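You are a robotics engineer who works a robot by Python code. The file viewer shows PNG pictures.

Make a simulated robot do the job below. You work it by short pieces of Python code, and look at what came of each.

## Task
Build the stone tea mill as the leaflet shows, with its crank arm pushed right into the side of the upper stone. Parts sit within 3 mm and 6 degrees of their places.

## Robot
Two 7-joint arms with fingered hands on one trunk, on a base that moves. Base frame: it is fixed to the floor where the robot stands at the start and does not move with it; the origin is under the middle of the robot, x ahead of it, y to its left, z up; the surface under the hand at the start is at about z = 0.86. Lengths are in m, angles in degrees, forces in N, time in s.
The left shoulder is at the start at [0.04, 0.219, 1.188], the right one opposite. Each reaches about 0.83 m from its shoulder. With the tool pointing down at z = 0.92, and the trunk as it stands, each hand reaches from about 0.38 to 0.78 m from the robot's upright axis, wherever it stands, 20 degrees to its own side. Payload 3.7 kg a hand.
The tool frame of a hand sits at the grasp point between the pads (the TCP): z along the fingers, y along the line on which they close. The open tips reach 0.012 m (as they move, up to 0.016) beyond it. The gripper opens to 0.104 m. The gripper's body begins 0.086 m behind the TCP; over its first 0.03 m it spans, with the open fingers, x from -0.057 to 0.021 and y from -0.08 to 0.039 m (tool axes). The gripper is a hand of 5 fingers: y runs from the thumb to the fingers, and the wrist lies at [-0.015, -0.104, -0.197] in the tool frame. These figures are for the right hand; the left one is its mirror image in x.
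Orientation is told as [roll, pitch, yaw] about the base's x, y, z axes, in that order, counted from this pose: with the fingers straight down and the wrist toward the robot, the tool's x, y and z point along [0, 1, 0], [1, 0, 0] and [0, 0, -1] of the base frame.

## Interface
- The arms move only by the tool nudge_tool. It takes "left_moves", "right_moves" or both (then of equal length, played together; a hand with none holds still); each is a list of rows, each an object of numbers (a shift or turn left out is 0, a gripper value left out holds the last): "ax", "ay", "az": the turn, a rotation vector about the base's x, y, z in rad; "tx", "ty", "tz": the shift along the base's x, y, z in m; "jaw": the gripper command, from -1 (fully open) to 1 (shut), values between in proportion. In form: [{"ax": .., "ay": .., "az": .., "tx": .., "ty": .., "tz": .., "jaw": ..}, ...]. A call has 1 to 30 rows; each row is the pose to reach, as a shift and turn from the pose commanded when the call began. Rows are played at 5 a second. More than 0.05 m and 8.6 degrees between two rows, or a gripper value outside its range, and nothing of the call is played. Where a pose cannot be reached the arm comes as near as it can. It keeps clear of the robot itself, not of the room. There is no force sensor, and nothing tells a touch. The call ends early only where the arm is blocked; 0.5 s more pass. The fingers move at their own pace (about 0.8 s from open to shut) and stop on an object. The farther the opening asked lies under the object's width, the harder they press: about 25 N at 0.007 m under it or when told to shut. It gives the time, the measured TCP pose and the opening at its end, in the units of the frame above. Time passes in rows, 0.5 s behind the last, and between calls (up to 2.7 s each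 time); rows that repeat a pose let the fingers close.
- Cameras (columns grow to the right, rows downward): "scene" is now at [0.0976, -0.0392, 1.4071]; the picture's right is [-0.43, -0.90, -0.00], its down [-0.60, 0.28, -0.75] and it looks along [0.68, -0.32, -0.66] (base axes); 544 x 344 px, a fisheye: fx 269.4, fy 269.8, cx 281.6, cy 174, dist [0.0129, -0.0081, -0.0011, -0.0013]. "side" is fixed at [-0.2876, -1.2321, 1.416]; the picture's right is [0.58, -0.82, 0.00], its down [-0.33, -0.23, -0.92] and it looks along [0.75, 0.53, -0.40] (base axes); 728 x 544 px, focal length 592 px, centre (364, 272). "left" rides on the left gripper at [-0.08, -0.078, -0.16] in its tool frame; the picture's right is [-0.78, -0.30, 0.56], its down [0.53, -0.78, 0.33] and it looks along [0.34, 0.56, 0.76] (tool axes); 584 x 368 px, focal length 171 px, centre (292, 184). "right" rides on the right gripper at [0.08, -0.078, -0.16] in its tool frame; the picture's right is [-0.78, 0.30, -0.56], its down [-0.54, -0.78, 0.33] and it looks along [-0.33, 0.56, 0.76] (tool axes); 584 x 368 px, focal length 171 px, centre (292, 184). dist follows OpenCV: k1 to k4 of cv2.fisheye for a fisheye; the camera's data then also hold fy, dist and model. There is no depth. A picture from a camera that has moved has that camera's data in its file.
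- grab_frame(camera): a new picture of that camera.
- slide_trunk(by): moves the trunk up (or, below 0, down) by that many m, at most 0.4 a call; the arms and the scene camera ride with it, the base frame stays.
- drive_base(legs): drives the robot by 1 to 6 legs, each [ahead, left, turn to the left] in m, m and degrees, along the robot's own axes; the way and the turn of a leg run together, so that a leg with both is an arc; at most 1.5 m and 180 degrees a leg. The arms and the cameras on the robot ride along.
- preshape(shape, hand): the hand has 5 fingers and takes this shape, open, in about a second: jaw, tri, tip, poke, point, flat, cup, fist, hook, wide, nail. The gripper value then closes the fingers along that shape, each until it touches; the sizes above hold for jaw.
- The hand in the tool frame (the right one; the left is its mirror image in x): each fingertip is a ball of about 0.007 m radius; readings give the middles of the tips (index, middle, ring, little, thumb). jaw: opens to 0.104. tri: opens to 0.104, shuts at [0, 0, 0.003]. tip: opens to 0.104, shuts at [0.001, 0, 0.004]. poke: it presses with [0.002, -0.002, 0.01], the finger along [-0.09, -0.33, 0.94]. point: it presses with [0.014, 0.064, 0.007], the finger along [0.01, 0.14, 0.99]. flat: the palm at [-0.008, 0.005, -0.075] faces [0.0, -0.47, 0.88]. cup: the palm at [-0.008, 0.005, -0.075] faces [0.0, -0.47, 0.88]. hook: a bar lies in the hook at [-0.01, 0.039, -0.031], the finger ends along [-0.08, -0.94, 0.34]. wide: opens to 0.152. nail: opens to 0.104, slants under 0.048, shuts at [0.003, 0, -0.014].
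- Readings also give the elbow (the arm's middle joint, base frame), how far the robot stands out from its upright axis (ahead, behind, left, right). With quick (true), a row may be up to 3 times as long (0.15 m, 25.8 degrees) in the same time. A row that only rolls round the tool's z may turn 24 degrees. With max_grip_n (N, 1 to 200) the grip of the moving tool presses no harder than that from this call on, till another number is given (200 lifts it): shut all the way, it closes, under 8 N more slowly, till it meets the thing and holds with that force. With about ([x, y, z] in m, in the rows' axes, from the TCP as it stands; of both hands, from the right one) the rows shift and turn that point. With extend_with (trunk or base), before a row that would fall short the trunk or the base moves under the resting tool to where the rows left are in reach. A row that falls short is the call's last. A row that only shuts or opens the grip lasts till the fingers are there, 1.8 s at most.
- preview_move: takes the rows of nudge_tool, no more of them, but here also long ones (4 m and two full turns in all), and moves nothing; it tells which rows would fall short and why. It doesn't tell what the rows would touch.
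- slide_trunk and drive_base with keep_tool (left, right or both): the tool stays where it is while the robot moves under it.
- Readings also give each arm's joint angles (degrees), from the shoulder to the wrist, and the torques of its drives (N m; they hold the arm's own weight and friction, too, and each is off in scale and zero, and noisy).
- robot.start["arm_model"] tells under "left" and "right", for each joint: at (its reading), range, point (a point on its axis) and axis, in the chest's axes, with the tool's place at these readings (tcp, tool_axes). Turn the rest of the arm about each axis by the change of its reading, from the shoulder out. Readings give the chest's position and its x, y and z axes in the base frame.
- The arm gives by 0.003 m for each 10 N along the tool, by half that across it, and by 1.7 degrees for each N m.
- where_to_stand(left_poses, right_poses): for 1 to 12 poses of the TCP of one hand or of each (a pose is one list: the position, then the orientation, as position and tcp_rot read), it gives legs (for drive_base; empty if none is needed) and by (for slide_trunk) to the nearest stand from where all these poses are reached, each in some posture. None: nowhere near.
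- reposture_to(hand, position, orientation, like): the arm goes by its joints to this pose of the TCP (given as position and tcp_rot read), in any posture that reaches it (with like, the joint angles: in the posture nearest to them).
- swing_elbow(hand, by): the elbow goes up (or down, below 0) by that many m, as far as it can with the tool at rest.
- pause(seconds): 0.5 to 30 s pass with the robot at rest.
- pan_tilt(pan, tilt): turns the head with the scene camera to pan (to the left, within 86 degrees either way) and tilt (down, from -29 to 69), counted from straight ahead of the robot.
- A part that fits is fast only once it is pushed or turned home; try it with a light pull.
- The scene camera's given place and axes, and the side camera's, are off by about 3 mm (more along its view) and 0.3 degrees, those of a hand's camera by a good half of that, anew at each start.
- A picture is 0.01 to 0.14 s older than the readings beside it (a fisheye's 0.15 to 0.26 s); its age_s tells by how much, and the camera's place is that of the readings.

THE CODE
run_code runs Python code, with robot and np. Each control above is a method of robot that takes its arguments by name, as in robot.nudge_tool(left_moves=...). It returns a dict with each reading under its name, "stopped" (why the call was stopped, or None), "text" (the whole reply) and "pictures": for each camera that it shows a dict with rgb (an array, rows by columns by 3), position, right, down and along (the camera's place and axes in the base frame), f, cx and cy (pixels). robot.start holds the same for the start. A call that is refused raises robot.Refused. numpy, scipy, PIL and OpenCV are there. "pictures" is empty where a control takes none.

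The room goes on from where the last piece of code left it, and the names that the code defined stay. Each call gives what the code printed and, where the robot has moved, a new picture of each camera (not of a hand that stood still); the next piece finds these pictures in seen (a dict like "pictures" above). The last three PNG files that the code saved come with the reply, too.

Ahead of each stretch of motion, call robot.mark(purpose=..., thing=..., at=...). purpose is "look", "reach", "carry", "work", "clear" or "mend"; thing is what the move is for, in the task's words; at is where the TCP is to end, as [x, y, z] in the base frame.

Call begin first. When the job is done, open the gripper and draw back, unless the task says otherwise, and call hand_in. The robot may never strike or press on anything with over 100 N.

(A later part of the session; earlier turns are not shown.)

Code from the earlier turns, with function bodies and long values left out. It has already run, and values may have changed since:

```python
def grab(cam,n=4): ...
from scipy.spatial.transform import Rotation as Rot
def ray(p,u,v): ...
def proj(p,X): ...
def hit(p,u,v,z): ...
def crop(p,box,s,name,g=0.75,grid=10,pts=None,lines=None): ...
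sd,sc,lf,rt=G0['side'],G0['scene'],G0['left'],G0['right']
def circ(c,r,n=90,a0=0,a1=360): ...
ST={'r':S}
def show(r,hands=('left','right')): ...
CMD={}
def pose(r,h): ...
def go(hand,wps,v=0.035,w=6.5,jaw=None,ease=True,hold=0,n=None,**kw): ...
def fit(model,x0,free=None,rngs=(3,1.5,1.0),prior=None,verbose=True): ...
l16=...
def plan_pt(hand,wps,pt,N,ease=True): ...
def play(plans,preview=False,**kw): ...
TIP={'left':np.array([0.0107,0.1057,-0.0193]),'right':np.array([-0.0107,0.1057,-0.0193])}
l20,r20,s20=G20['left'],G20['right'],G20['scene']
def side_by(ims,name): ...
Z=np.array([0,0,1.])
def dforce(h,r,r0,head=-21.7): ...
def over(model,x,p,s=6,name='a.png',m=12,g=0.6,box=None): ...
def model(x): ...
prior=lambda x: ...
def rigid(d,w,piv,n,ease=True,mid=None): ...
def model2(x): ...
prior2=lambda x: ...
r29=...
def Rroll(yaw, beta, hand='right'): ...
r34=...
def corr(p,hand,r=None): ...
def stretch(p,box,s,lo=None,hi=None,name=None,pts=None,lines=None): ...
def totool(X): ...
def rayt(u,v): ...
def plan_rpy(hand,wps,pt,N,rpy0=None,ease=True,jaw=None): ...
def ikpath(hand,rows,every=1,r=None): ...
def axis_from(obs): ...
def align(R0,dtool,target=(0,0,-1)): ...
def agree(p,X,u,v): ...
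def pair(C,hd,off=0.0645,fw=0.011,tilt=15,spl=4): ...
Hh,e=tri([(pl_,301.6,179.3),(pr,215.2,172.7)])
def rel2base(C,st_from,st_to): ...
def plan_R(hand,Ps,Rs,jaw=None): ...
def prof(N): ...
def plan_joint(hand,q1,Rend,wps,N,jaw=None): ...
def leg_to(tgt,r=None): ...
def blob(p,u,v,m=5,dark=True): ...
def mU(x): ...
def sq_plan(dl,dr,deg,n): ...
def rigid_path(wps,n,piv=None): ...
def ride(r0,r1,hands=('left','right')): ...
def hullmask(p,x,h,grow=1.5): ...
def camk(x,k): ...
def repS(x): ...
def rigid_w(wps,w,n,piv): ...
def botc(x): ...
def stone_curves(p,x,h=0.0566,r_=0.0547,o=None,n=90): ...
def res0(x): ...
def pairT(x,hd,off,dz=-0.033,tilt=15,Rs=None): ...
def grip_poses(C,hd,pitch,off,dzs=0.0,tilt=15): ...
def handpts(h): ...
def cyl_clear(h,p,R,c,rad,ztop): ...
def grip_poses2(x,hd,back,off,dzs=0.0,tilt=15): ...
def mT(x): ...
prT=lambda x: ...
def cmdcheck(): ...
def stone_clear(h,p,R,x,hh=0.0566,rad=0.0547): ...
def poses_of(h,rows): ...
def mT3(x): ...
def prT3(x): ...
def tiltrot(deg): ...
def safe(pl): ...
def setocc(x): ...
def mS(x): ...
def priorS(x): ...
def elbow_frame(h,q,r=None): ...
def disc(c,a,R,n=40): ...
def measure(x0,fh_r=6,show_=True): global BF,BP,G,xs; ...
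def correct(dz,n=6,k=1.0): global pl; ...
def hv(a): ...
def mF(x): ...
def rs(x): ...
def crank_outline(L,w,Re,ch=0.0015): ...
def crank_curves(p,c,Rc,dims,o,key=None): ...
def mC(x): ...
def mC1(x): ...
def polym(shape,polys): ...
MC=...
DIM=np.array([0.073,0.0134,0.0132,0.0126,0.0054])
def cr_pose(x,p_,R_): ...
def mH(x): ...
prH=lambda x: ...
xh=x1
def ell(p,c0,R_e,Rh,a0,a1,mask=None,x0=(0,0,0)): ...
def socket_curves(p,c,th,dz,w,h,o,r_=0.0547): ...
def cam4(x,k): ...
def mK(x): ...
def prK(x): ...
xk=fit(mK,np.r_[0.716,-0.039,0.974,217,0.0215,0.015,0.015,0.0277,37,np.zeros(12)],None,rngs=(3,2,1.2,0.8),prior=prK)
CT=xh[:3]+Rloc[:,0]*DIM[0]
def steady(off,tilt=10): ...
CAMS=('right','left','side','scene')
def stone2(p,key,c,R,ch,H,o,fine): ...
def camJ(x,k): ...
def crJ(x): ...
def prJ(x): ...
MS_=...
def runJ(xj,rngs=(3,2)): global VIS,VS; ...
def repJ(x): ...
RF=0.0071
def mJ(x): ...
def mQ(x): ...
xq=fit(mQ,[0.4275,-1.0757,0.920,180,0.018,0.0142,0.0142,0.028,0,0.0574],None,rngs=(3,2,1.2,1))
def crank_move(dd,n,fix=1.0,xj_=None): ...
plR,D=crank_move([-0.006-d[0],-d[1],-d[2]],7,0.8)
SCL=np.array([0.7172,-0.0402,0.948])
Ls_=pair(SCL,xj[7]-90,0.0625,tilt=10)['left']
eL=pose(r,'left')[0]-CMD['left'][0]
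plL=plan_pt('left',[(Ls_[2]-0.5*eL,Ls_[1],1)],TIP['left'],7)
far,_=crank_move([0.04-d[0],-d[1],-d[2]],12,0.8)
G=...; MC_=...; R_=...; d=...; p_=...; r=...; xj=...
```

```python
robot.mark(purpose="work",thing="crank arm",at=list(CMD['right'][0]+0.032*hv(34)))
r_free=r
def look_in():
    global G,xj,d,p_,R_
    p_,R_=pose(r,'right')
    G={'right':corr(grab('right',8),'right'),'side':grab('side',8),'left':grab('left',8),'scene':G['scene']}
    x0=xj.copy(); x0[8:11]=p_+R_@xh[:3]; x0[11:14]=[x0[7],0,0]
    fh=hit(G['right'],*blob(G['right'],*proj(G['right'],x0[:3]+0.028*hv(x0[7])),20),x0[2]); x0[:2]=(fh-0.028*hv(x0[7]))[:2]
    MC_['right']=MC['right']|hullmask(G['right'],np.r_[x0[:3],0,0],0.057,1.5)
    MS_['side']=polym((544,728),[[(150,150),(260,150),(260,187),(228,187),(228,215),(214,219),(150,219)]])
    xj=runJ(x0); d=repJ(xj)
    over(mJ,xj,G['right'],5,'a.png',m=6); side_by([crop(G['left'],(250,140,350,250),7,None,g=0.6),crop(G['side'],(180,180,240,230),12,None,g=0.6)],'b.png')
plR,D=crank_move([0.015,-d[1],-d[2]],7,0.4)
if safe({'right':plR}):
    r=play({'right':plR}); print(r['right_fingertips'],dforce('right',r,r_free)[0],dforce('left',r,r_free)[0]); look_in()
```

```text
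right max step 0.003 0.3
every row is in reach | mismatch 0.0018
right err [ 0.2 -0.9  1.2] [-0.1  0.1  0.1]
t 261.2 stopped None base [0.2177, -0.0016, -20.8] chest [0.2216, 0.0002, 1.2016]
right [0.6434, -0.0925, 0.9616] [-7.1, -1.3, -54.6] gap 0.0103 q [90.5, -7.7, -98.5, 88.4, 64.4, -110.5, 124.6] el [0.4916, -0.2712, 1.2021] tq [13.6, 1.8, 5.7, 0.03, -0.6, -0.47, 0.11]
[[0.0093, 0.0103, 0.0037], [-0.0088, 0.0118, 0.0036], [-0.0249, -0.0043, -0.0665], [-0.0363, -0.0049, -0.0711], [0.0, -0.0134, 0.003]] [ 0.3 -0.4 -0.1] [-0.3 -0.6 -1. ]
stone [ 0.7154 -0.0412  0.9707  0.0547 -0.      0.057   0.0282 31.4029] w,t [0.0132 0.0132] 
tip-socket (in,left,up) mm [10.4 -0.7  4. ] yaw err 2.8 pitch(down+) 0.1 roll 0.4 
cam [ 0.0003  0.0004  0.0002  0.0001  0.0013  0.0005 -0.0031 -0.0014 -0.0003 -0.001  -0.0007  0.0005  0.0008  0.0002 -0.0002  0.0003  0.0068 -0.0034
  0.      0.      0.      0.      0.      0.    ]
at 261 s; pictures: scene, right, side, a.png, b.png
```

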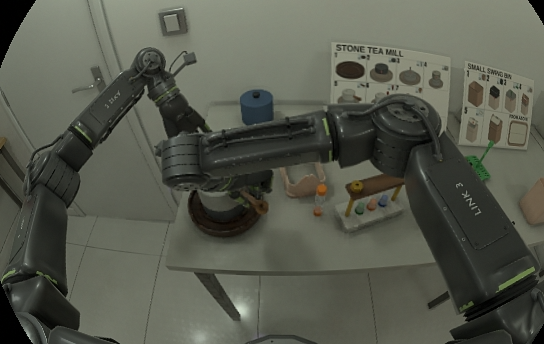

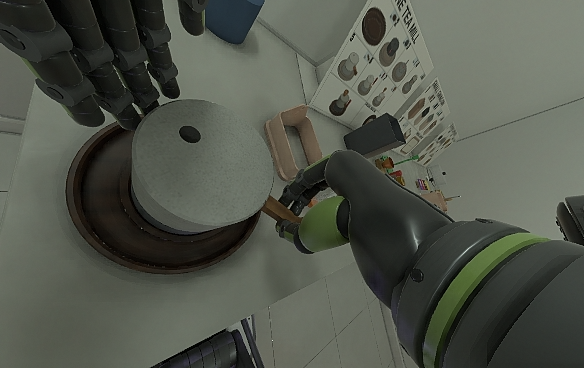

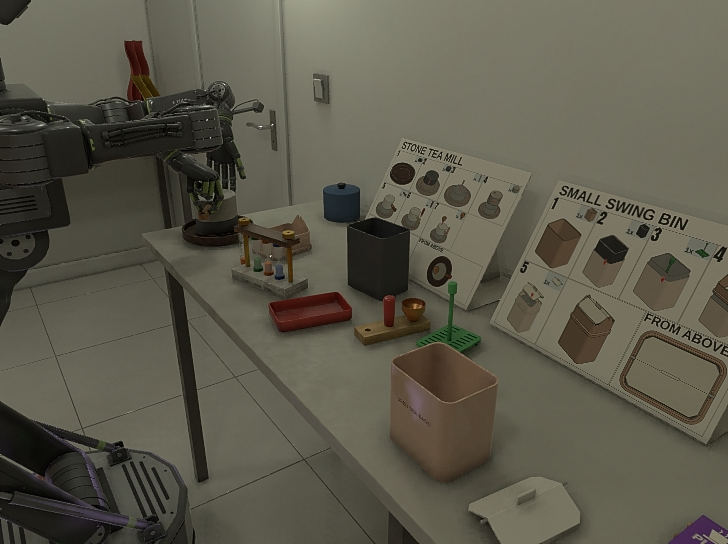

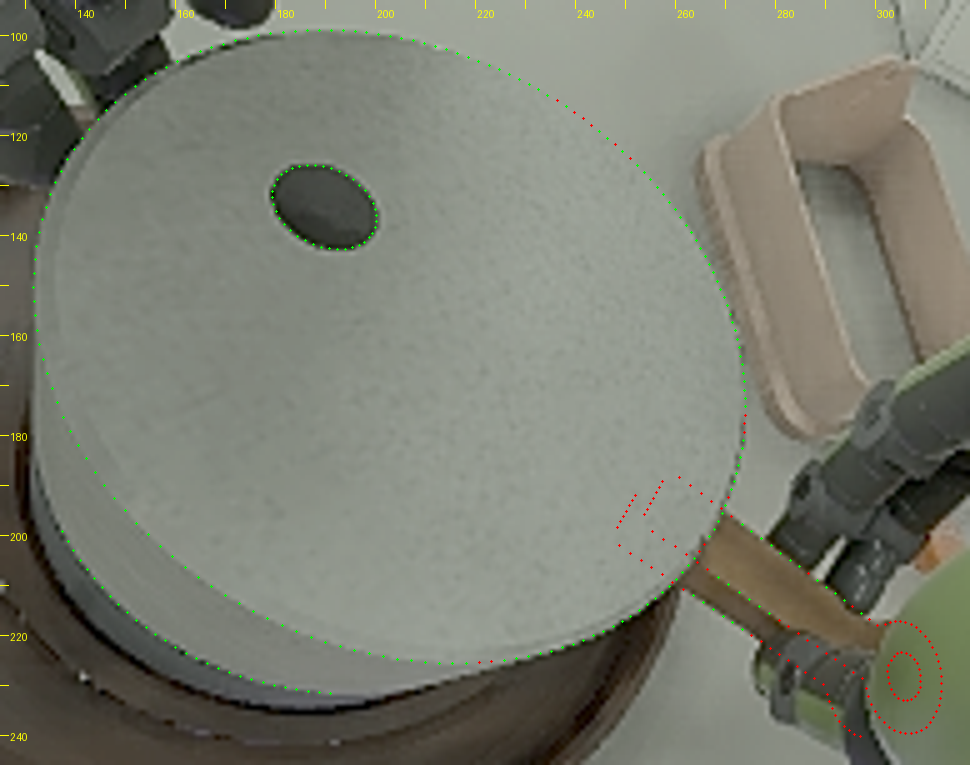

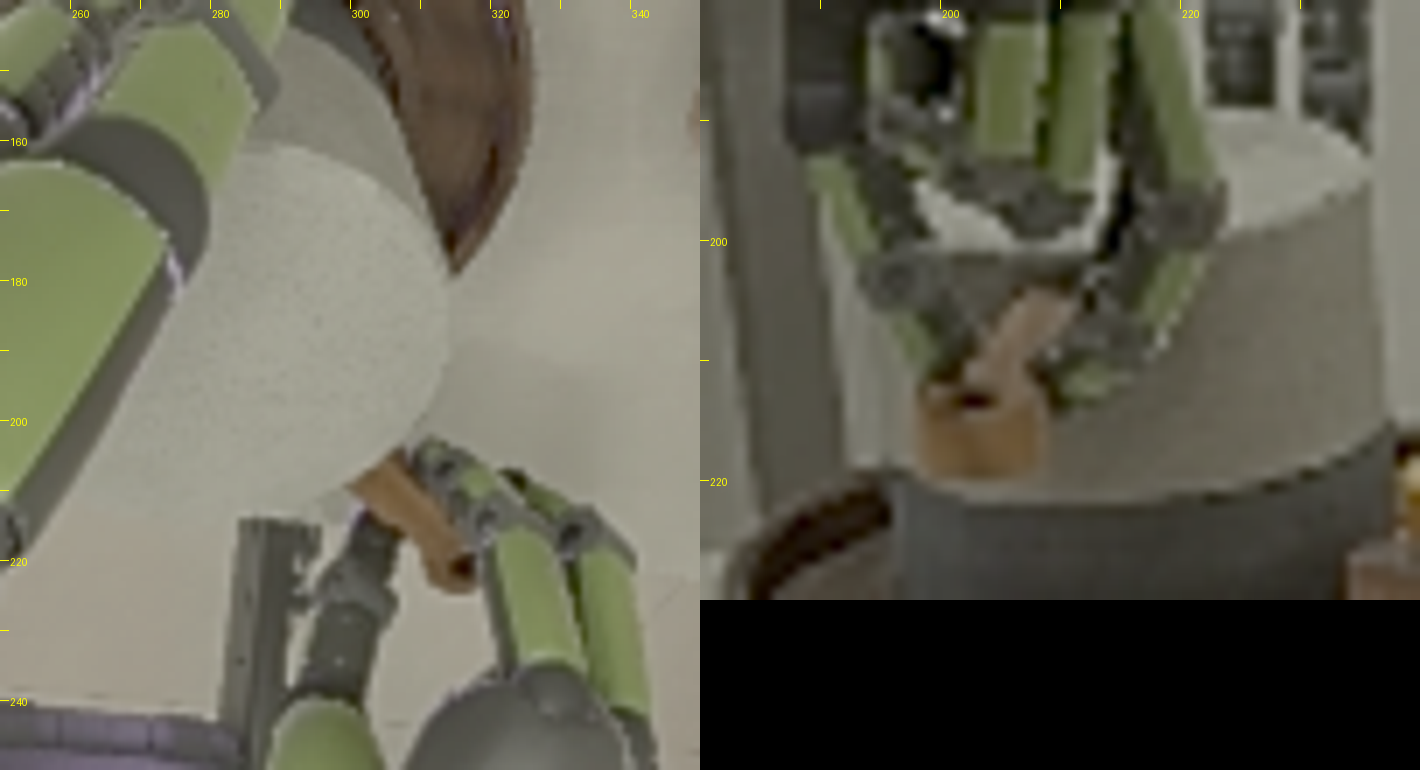

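```python
_prJ=prJ
def prJ(x): return np.r_[_prJ(x),(x[4]-0.002)/0.00003]
xj[4]=0.002; xj[2]=0.974; xj[7]=34.0
INV=hv(34.0)
r=go('right',[(CMD['right'][0]+0.0135*INV,None)],n=6,ease=False); print(r['right_fingertips'],dforce('right',r,r_free)[0],dforce('left',r,r_free)[0]); look_in()
```

```text
rows 6 err mm/deg [-1.2  0.   1.1] [-0.1  0.1  0.1]
t 262.7 stopped None base [0.2177, -0.0016, -20.8] chest [0.2215, 0.0001, 1.2016]
right [0.6532, -0.084, 0.9615] [-7.1, -1.3, -54.6] gap 0.0103 q [90.4, -9.7, -98.5, 84.4, 63.9, -109.7, 122.7] el [0.4909, -0.2623, 1.2013] tq [13.43, 1.59, 5.62, 0.0, -0.57, -0.29, 0.09]
[[0.0093, 0.0103, 0.0037], [-0.0088, 0.0118, 0.0036], [-0.0249, -0.0043, -0.0665], [-0.0363, -0.0049, -0.0711], [0.0, -0.0134, 0.003]] [ 0.1 -0.8  0.5] [-0.1 -0.3 -0.6]
stone [ 0.7152 -0.0409  0.9734  0.0547  0.002   0.0582  0.0278 33.9318] w,t [0.0132 0.0132] 
tip-socket (in,left,up) mm [22.4  1.   1.6] yaw err 0.2 pitch(down+) -0.6 roll 1.6 
cam [ 0.0003  0.0004 -0.0003 -0.0017  0.0019  0.0005 -0.0022 -0.0013  0.0006  0.0017  0.0016  0.0004  0.0005  0.     -0.0001 -0.0004  0.0047 -0.0022
  0.      0.      0.      0.      0.      0.    ]
at 263 s; pictures: scene, right, side, a.png, b.png
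```

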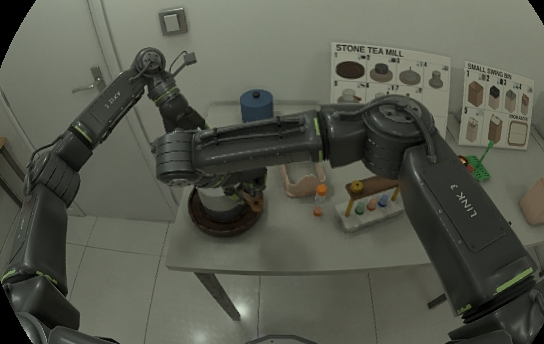

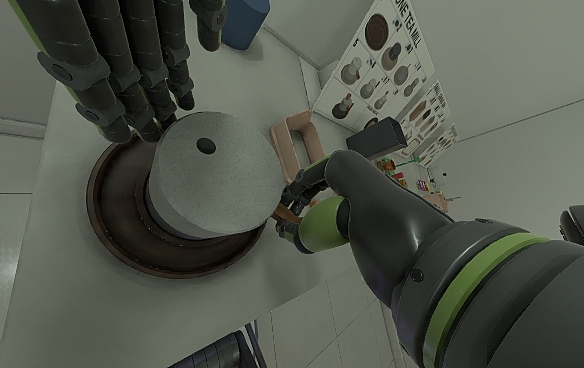

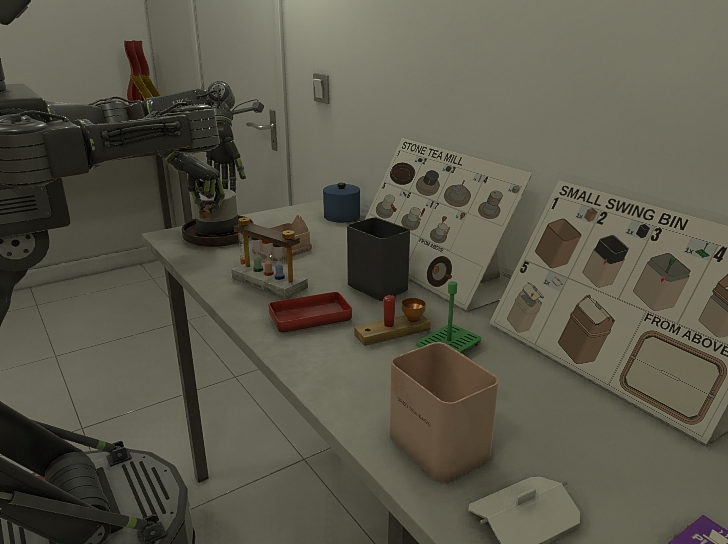

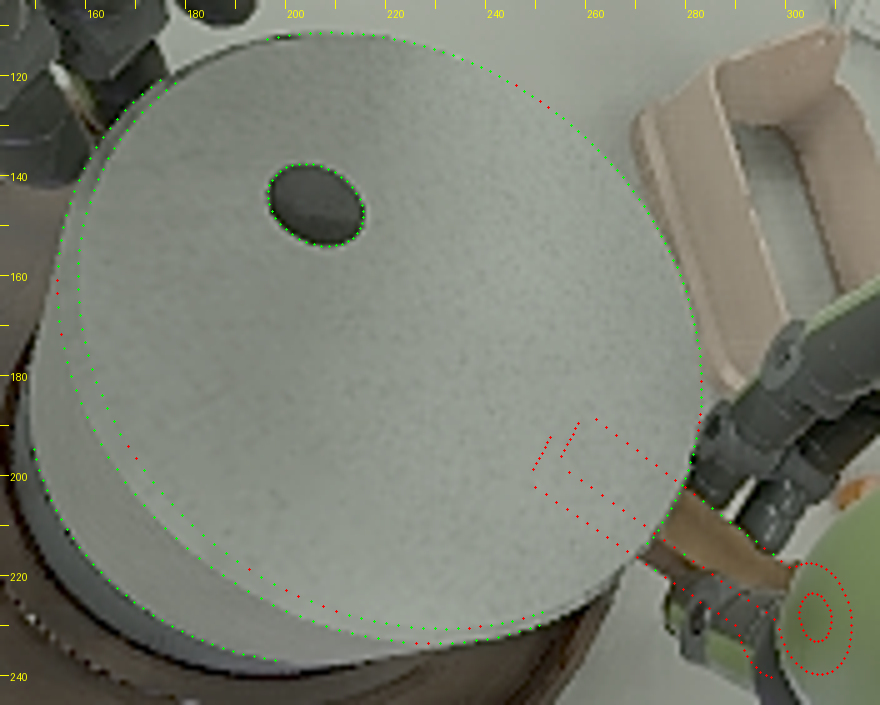

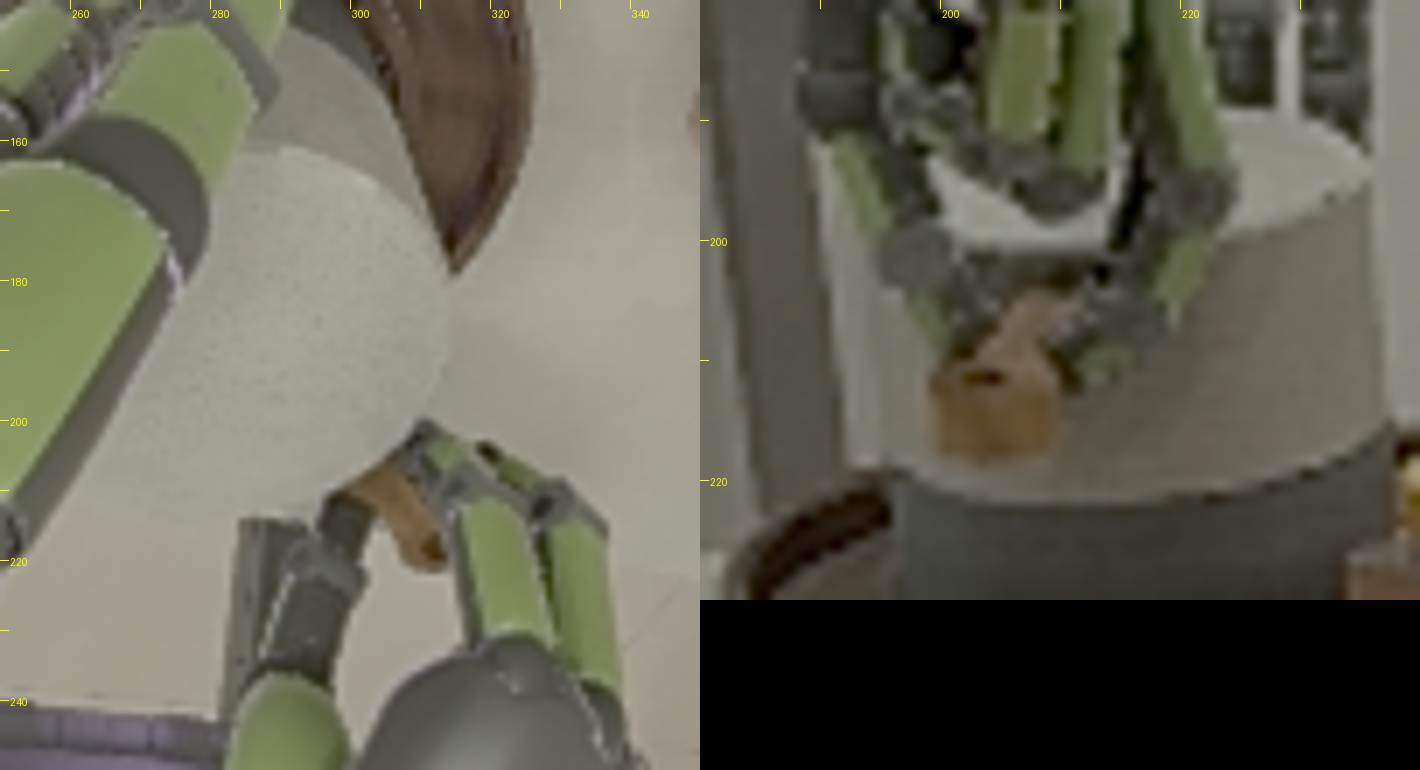

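```python
import inspect
G={c:grab(c,6) for c in ('right','left','scene','side')}
crop(G['right'],(0,0,584,368),2,'a.png',grid=20)
crop(G['scene'],(0,0,544,344),2.2,'b.png',grid=20)
crop(G['side'],(100,100,420,340),4,'c.png',grid=20)
r=ST['r']; show(r,('left','right')); print(r['right_fingertips']); print(xj.round(4), xh.round(4), DIM)
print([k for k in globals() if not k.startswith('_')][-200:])
```

```text
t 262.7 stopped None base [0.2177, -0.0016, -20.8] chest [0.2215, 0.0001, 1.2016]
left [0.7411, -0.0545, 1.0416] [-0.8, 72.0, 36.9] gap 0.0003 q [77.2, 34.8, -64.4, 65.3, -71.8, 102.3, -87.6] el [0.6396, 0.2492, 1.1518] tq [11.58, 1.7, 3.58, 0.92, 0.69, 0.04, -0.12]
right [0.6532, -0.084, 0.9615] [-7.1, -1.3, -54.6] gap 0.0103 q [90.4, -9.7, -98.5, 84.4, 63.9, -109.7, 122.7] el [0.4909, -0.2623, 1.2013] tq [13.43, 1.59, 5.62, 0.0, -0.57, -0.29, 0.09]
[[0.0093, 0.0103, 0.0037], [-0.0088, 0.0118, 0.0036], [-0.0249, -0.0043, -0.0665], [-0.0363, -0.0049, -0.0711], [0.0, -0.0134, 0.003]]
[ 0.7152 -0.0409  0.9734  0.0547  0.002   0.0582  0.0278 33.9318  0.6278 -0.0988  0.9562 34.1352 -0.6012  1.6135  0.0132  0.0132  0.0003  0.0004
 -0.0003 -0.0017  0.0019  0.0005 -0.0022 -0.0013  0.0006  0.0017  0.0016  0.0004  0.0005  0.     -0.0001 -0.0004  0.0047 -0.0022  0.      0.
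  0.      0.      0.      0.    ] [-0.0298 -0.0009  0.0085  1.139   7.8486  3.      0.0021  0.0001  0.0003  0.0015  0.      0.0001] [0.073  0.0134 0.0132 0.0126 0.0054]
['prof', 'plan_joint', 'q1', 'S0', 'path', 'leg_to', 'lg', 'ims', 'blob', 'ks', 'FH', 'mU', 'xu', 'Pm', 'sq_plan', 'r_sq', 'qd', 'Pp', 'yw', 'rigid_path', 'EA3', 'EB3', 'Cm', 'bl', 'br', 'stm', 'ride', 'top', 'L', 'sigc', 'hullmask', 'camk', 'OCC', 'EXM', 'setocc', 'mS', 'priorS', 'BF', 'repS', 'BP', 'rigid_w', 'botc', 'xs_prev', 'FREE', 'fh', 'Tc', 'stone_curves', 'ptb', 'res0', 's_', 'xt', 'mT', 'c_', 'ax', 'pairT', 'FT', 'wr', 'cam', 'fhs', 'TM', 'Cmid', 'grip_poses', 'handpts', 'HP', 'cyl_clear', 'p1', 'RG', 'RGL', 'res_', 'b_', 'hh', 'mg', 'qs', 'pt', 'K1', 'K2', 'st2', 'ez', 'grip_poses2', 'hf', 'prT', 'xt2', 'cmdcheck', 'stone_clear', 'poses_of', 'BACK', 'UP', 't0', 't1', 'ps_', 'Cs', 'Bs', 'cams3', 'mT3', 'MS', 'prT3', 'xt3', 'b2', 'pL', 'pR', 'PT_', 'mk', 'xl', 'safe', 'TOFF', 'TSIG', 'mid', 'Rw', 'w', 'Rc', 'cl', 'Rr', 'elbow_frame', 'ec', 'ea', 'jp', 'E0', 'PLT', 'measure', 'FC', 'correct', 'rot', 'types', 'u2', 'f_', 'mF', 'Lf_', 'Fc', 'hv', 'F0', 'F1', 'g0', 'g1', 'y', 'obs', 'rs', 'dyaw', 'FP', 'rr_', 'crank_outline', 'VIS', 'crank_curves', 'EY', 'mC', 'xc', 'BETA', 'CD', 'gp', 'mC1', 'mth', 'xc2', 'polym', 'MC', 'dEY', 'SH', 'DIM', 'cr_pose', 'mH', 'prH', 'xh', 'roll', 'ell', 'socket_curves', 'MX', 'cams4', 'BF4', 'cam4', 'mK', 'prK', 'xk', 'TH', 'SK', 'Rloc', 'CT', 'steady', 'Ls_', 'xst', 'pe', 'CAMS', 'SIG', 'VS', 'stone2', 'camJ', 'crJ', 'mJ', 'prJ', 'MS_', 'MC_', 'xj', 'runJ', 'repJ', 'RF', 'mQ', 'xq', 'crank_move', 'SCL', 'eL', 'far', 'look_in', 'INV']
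at 263 s; pictures: a.png, b.png, c.png
```

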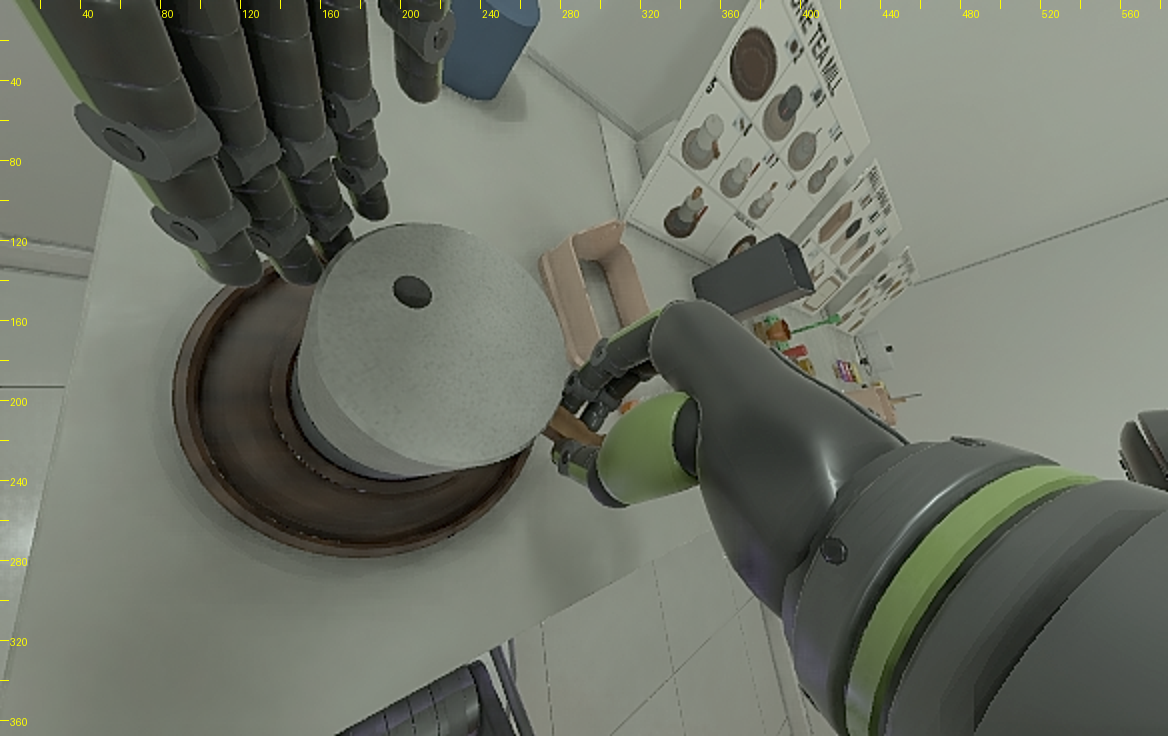

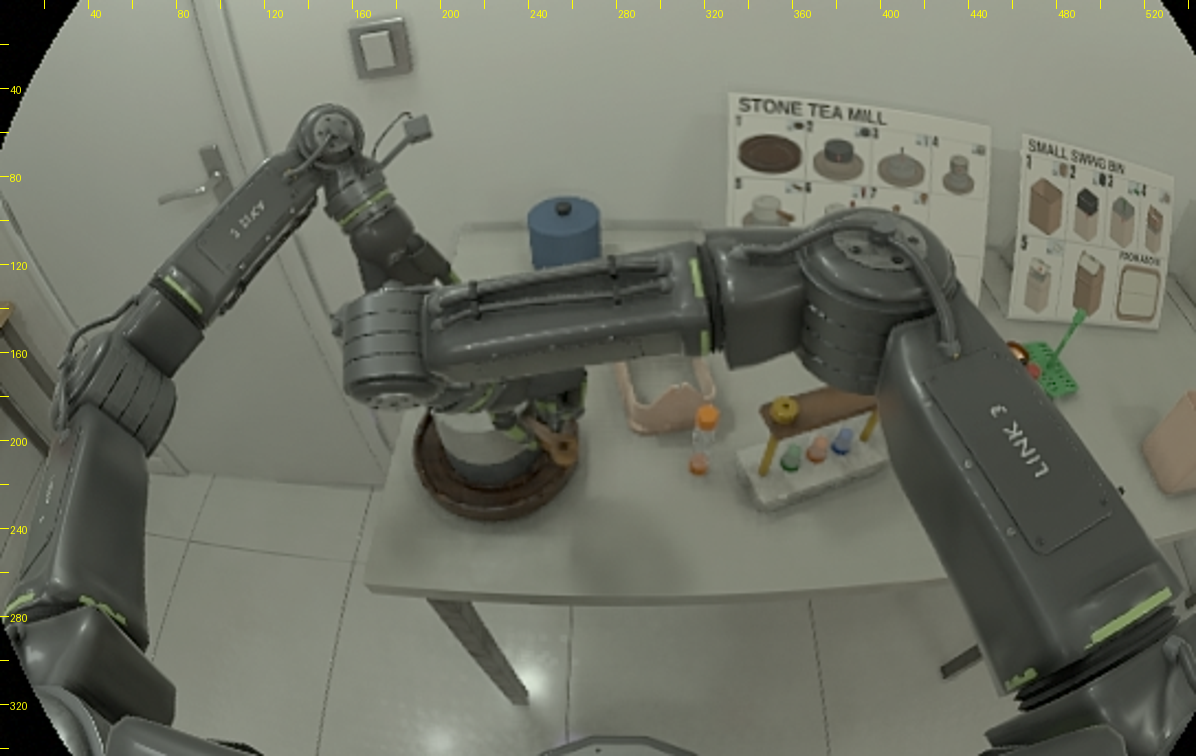

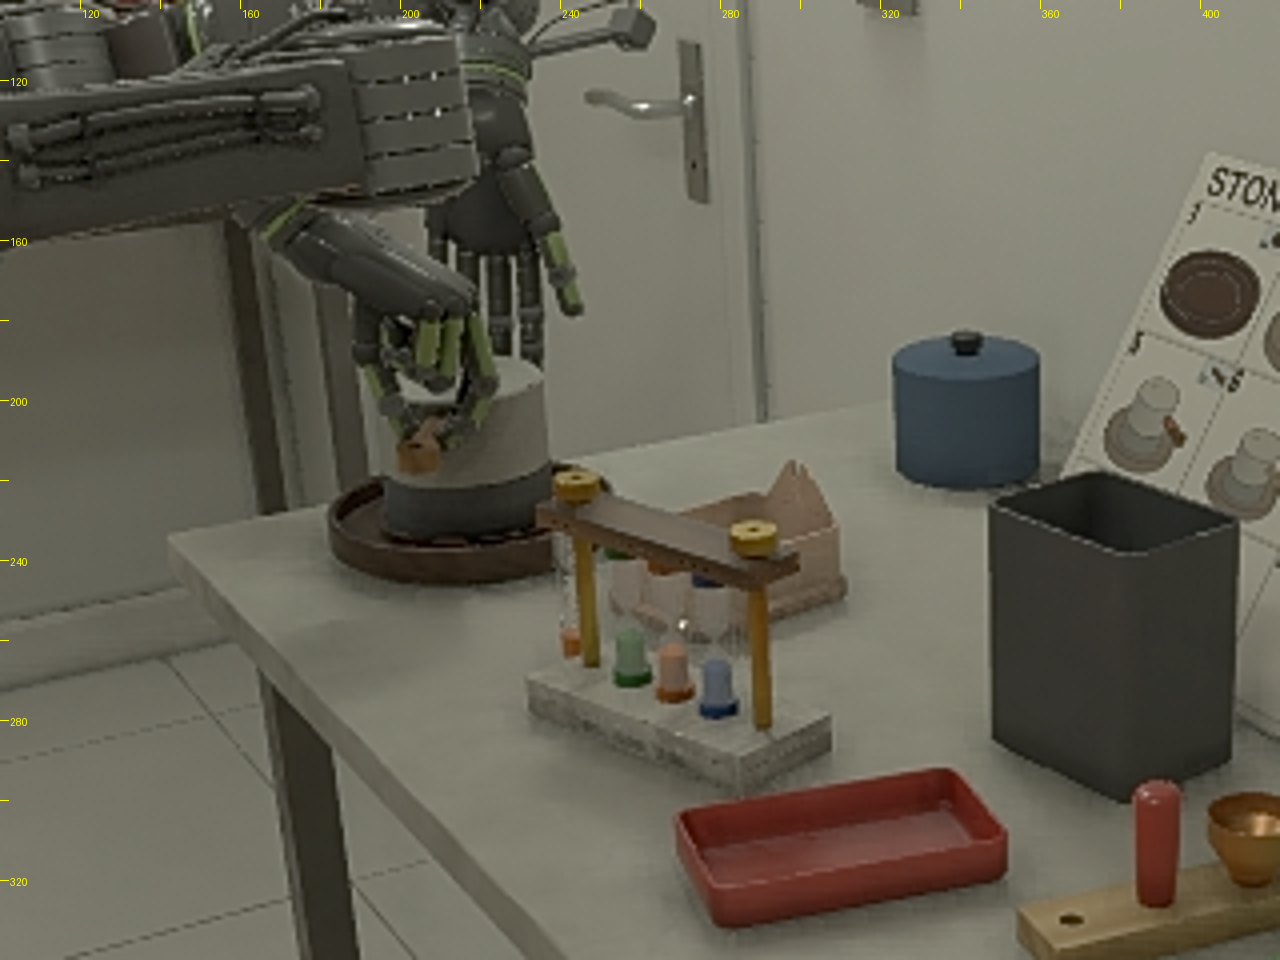

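```python
side_by([crop(G['right'],(310,0,440,140),7,None,g=0.8),crop(G['side'],(360,135,500,290),6.3,None,g=0.8)],'a.png')
import glob; print(sorted(glob.glob('*.png')))
pics=[(k,v['rgb'].shape,np.round(v['position'],2)) for k,v in globals().items() if isinstance(v,dict) and 'rgb' in v and 'position' in v]
print(pics)
```

```text
['a.png', 'b.png', 'c.png']
[('sd', (544, 728, 3), array([-0.29, -1.23,  1.42])), ('sc', (344, 544, 3), array([ 0.1 , -0.04,  1.41])), ('lf', (368, 584, 3), array([ 0.28, -0.14,  1.35])), ('rt', (368, 584, 3), array([ 0.27, -0.4 ,  1.26])), ('a', (368, 584, 3), array([ 0.73, -0.17,  1.08])), ('l1', (368, 584, 3), array([ 0.27, -0.6 ,  1.35])), ('l2', (368, 584, 3), array([ 0.62, -0.46,  1.12])), ('l3', (368, 584, 3), array([ 0.63, -0.47,  1.05])), ('l4', (368, 584, 3), array([ 0.63, -0.47,  1.05])), ('l5', (368, 584, 3), array([ 0.63, -0.46,  1.11])), ('l6', (368, 584, 3), array([ 0.65, -0.13,  1.11])), ('s7', (344, 544, 3), array([ 0.17, -0.39,  1.41])), ('l7', (368, 584, 3), array([ 0.65, -0.13,  1.11])), ('d7', (544, 728, 3), array([-0.29, -1.23,  1.42])), ('s8', (344, 544, 3), array([ 0.17, -0.39,  1.41])), ('l8', (368, 584, 3), array([ 0.65, -0.12,  1.12])), ('s1', (344, 544, 3), array([ 0.17, -0.39,  1.41])), ('l10', (368, 584, 3), array([ 0.65, -0.16,  1.12])), ('s10', (344, 544, 3), array([ 0.17, -0.39,  1.41])), ('l9', (368, 584, 3), array([ 0.66, -0.15,  1.16])), ('l11', (368, 584, 3), array([ 0.65, -0.16,  1.14])), ('s11', (344, 544, 3), array([ 0.17, -0.39,  1.41])), ('l12', (368, 584, 3), array([ 0.69, -0.16,  1.18])), ('s12', (344, 544, 3), array([ 0.17, -0.39,  1.41])), ('l13', (368, 584, 3), array([ 0.69, -0.18,  1.11])), ('l14', (368, 584, 3), array([ 0.69, -0.18,  1.11])), ('l15', (368, 584, 3), array([ 0.69, -0.18,  1.15])),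 ('s15', (344, 544, 3), array([ 0.17, -0.39,  1.41])), ('l16', (368, 584, 3), array([ 0.7 , -0.49,  1.09])), ('s16', (344, 544, 3), array([ 0.17, -0.39,  1.41])), ('s17', (344, 544, 3), array([0.33, 0.  , 1.4 ])), ('r17', (368, 584, 3), array([ 0.33, -0.43,  1.26])), ('l17', (368, 584, 3), array([ 0.81, -0.05,  1.21])), ('l18', (368, 584, 3), array([ 0.83, -0.15,  1.15])), ('r18', (368, 584, 3), array([ 0.75, -0.45,  1.19])), ('s18', (344, 544, 3), array([0.33, 0.  , 1.4 ])), ('l19', (368, 584, 3), array([ 0.86, -0.09,  1.13])), ('s19', (344, 544, 3), array([0.33, 0.  , 1.4 ])), ('l20', (368, 584, 3), array([ 0.86, -0.12,  1.11])), ('r20', (368, 584, 3), array([ 0.74, -0.44,  1.17])), ('s20', (344, 544, 3), array([0.33, 0.  , 1.4 ])), ('r28', (368, 584, 3), array([ 0.73, -0.34,  1.14])), ('r29', (368, 584, 3), array([ 0.58, -0.61,  1.11])), ('d29', (544, 728, 3), array([-0.29, -1.23,  1.42])), ('r30', (368, 584, 3), array([ 0.58, -0.61,  1.07])), ('d30', (544, 728, 3), array([-0.29, -1.23,  1.42])), ('r31', (368, 584, 3), array([ 0.58, -0.61,  1.07])), ('d31', (544, 728, 3), array([-0.29, -1.23,  1.42])), ('r32', (368, 584, 3), array([ 0.58, -0.61,  1.1 ])), ('d32', (544, 728, 3), array([-0.29, -1.23,  1.42])), ('r34', (368, 584, 3), array([ 0.49, -0.78,  1.08])), ('d34', (544, 728, 3), array([-0.29, -1.23,  1.42])), ('s34', (344, 544, 3), array([ 0.27, -0.13,  1.41])), ('r35', (368, 584, 3), array([ 0.48, -0.79,  1.03])), ('s35', (344, 544, 3), array([ 0.27, -0.13,  1.41])), ('pr', (368, 584, 3), array([ 0.27, -0.65,  1.02])), ('ps', (344, 544, 3), array([ 0.29, -0.02,  1.41])), ('psd', (544, 728, 3), array([-0.29, -1.23,  1.42])), ('prc', (368, 584, 3), array([ 0.53, -0.11,  1.  ])), ('pl_', (368, 584, 3), array([ 0.88, -0.16,  1.28])), ('plc', (368, 584, 3), array([0.86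, 0.14, 1.15])), ('pr_prev', (368, 584, 3), array([ 0.54, -0.08,  0.91])), ('pl_prev', (368, 584, 3), array([0.86, 0.14, 1.15])), ('pL', (368, 584, 3), array([0.55, 0.03, 1.14])), ('pR', (368, 584, 3), array([ 0.74, -0.22,  1.14]))]
at 263 s; pictures: a.png
```

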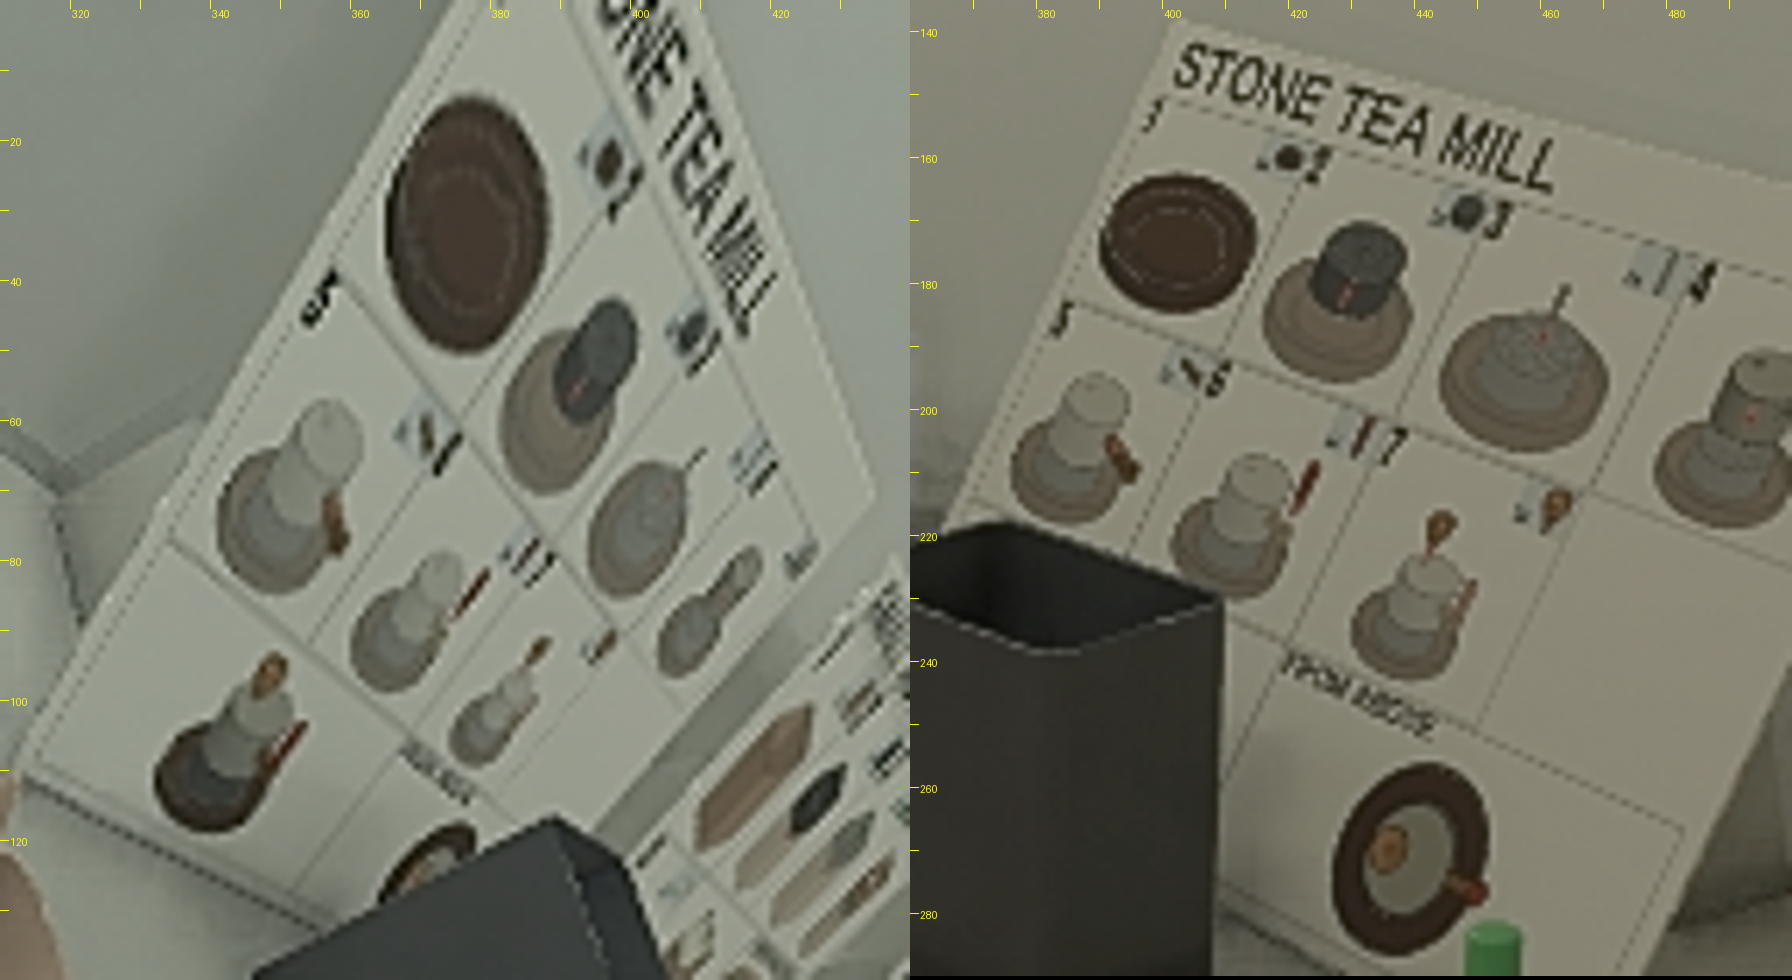

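```python
import cv2
# centre of 'from above' panel by ray from side camera and another
p=G['side']
Xs=[]
for nm in ['r29','r30','r31','r32','r34','r35','l16','l2','l3','r20','r18','r28']:
    q=globals()[nm]
    # search along the side ray
    o=np.array(p['position']); dv=ray(p,439.3,271.3); dv=dv[1] if isinstance(dv,tuple) else dv
    X=o+dv*((0.90-o[2])/dv[2]) 
    print(nm,proj(q,X).round(0),np.linalg.norm(X-q['position']).round(2))
print(X)
side_by([crop(r29,(0,0,584,368),1.6,None,grid=20),crop(l16,(0,0,584,368),1.6,None,grid=20)],'a.png')
side_by([crop(r20,(0,0,584,368),1.6,None,grid=20),crop(r34,(0,0,584,368),1.6,None,grid=20)],'b.png')
```

```text
r29 [-27.  74.] 0.29
r30 [-97.  12.] 0.26
r31 [-99.  12.] 0.26
r32 [-42.  64.] 0.28
r34 [1915. -689.] 0.35
r35 [1075. -262.] 0.33
l16 [513.  57.] 0.28
l2 [377.  70.] 0.35
l3 [366.  26.] 0.3
r20 [ 1147. -3318.] 0.37
r18 [  678. -1244.] 0.37
r28 [369. 263.] 0.42
[ 0.7707 -0.6825  0.9   ]
at 263 s; pictures: a.png, b.png
```

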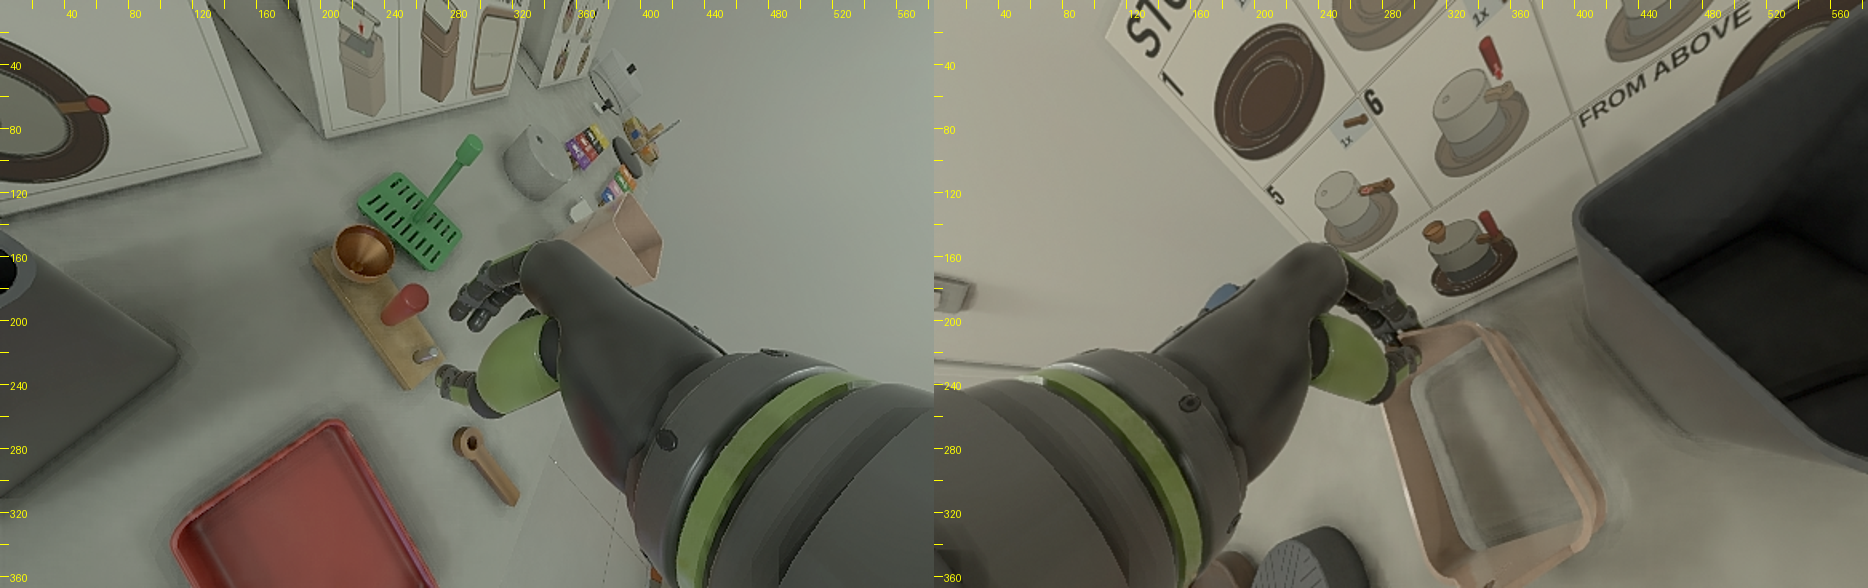

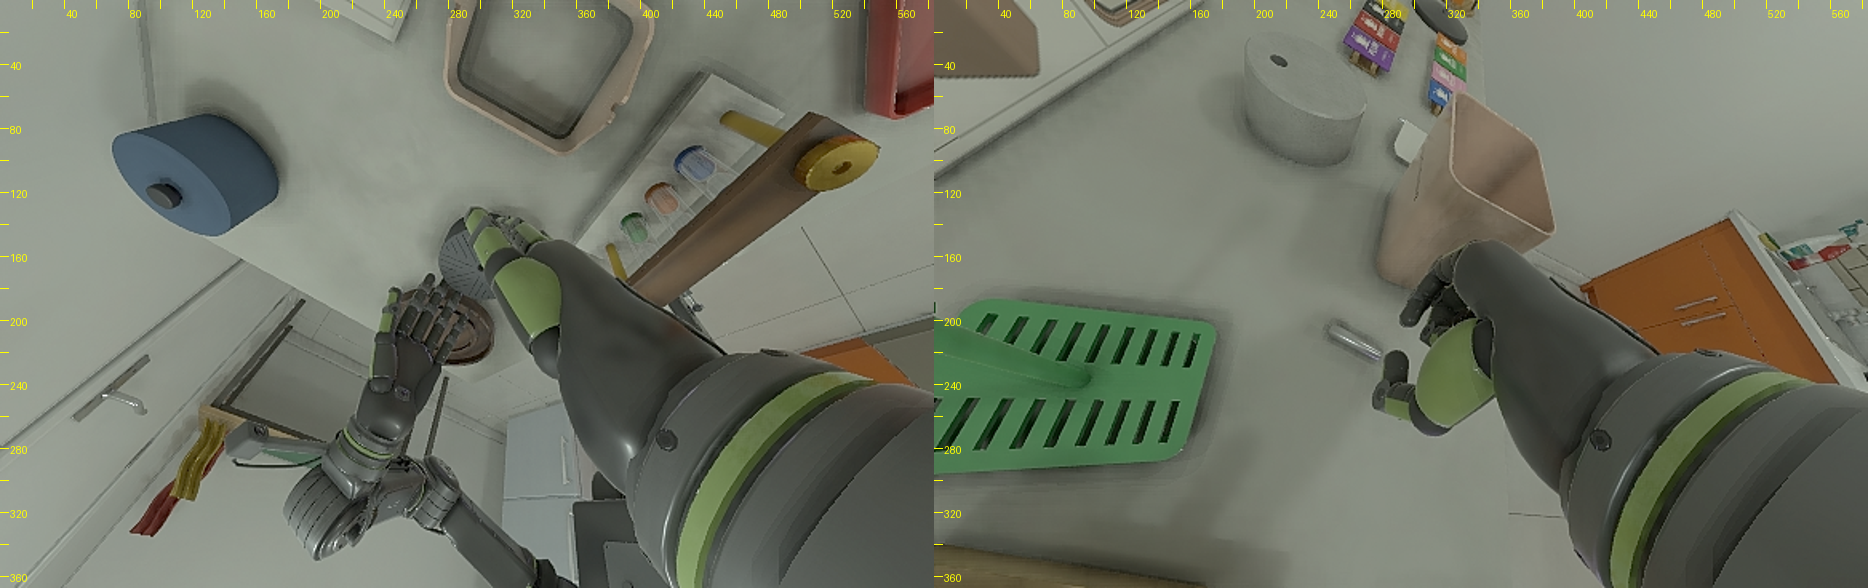

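```python
crop(r29,(0,20,100,130),9,'a.png',g=0.7)
crop(l16,(220,10,400,200),6,'b.png',g=0.9)
ps=grab('side',16)
crop(ps,(420,250,460,292),24,'c.png',g=0.7,grid=5)
```

```text
at 263 s; pictures: a.png, b.png, c.png
```

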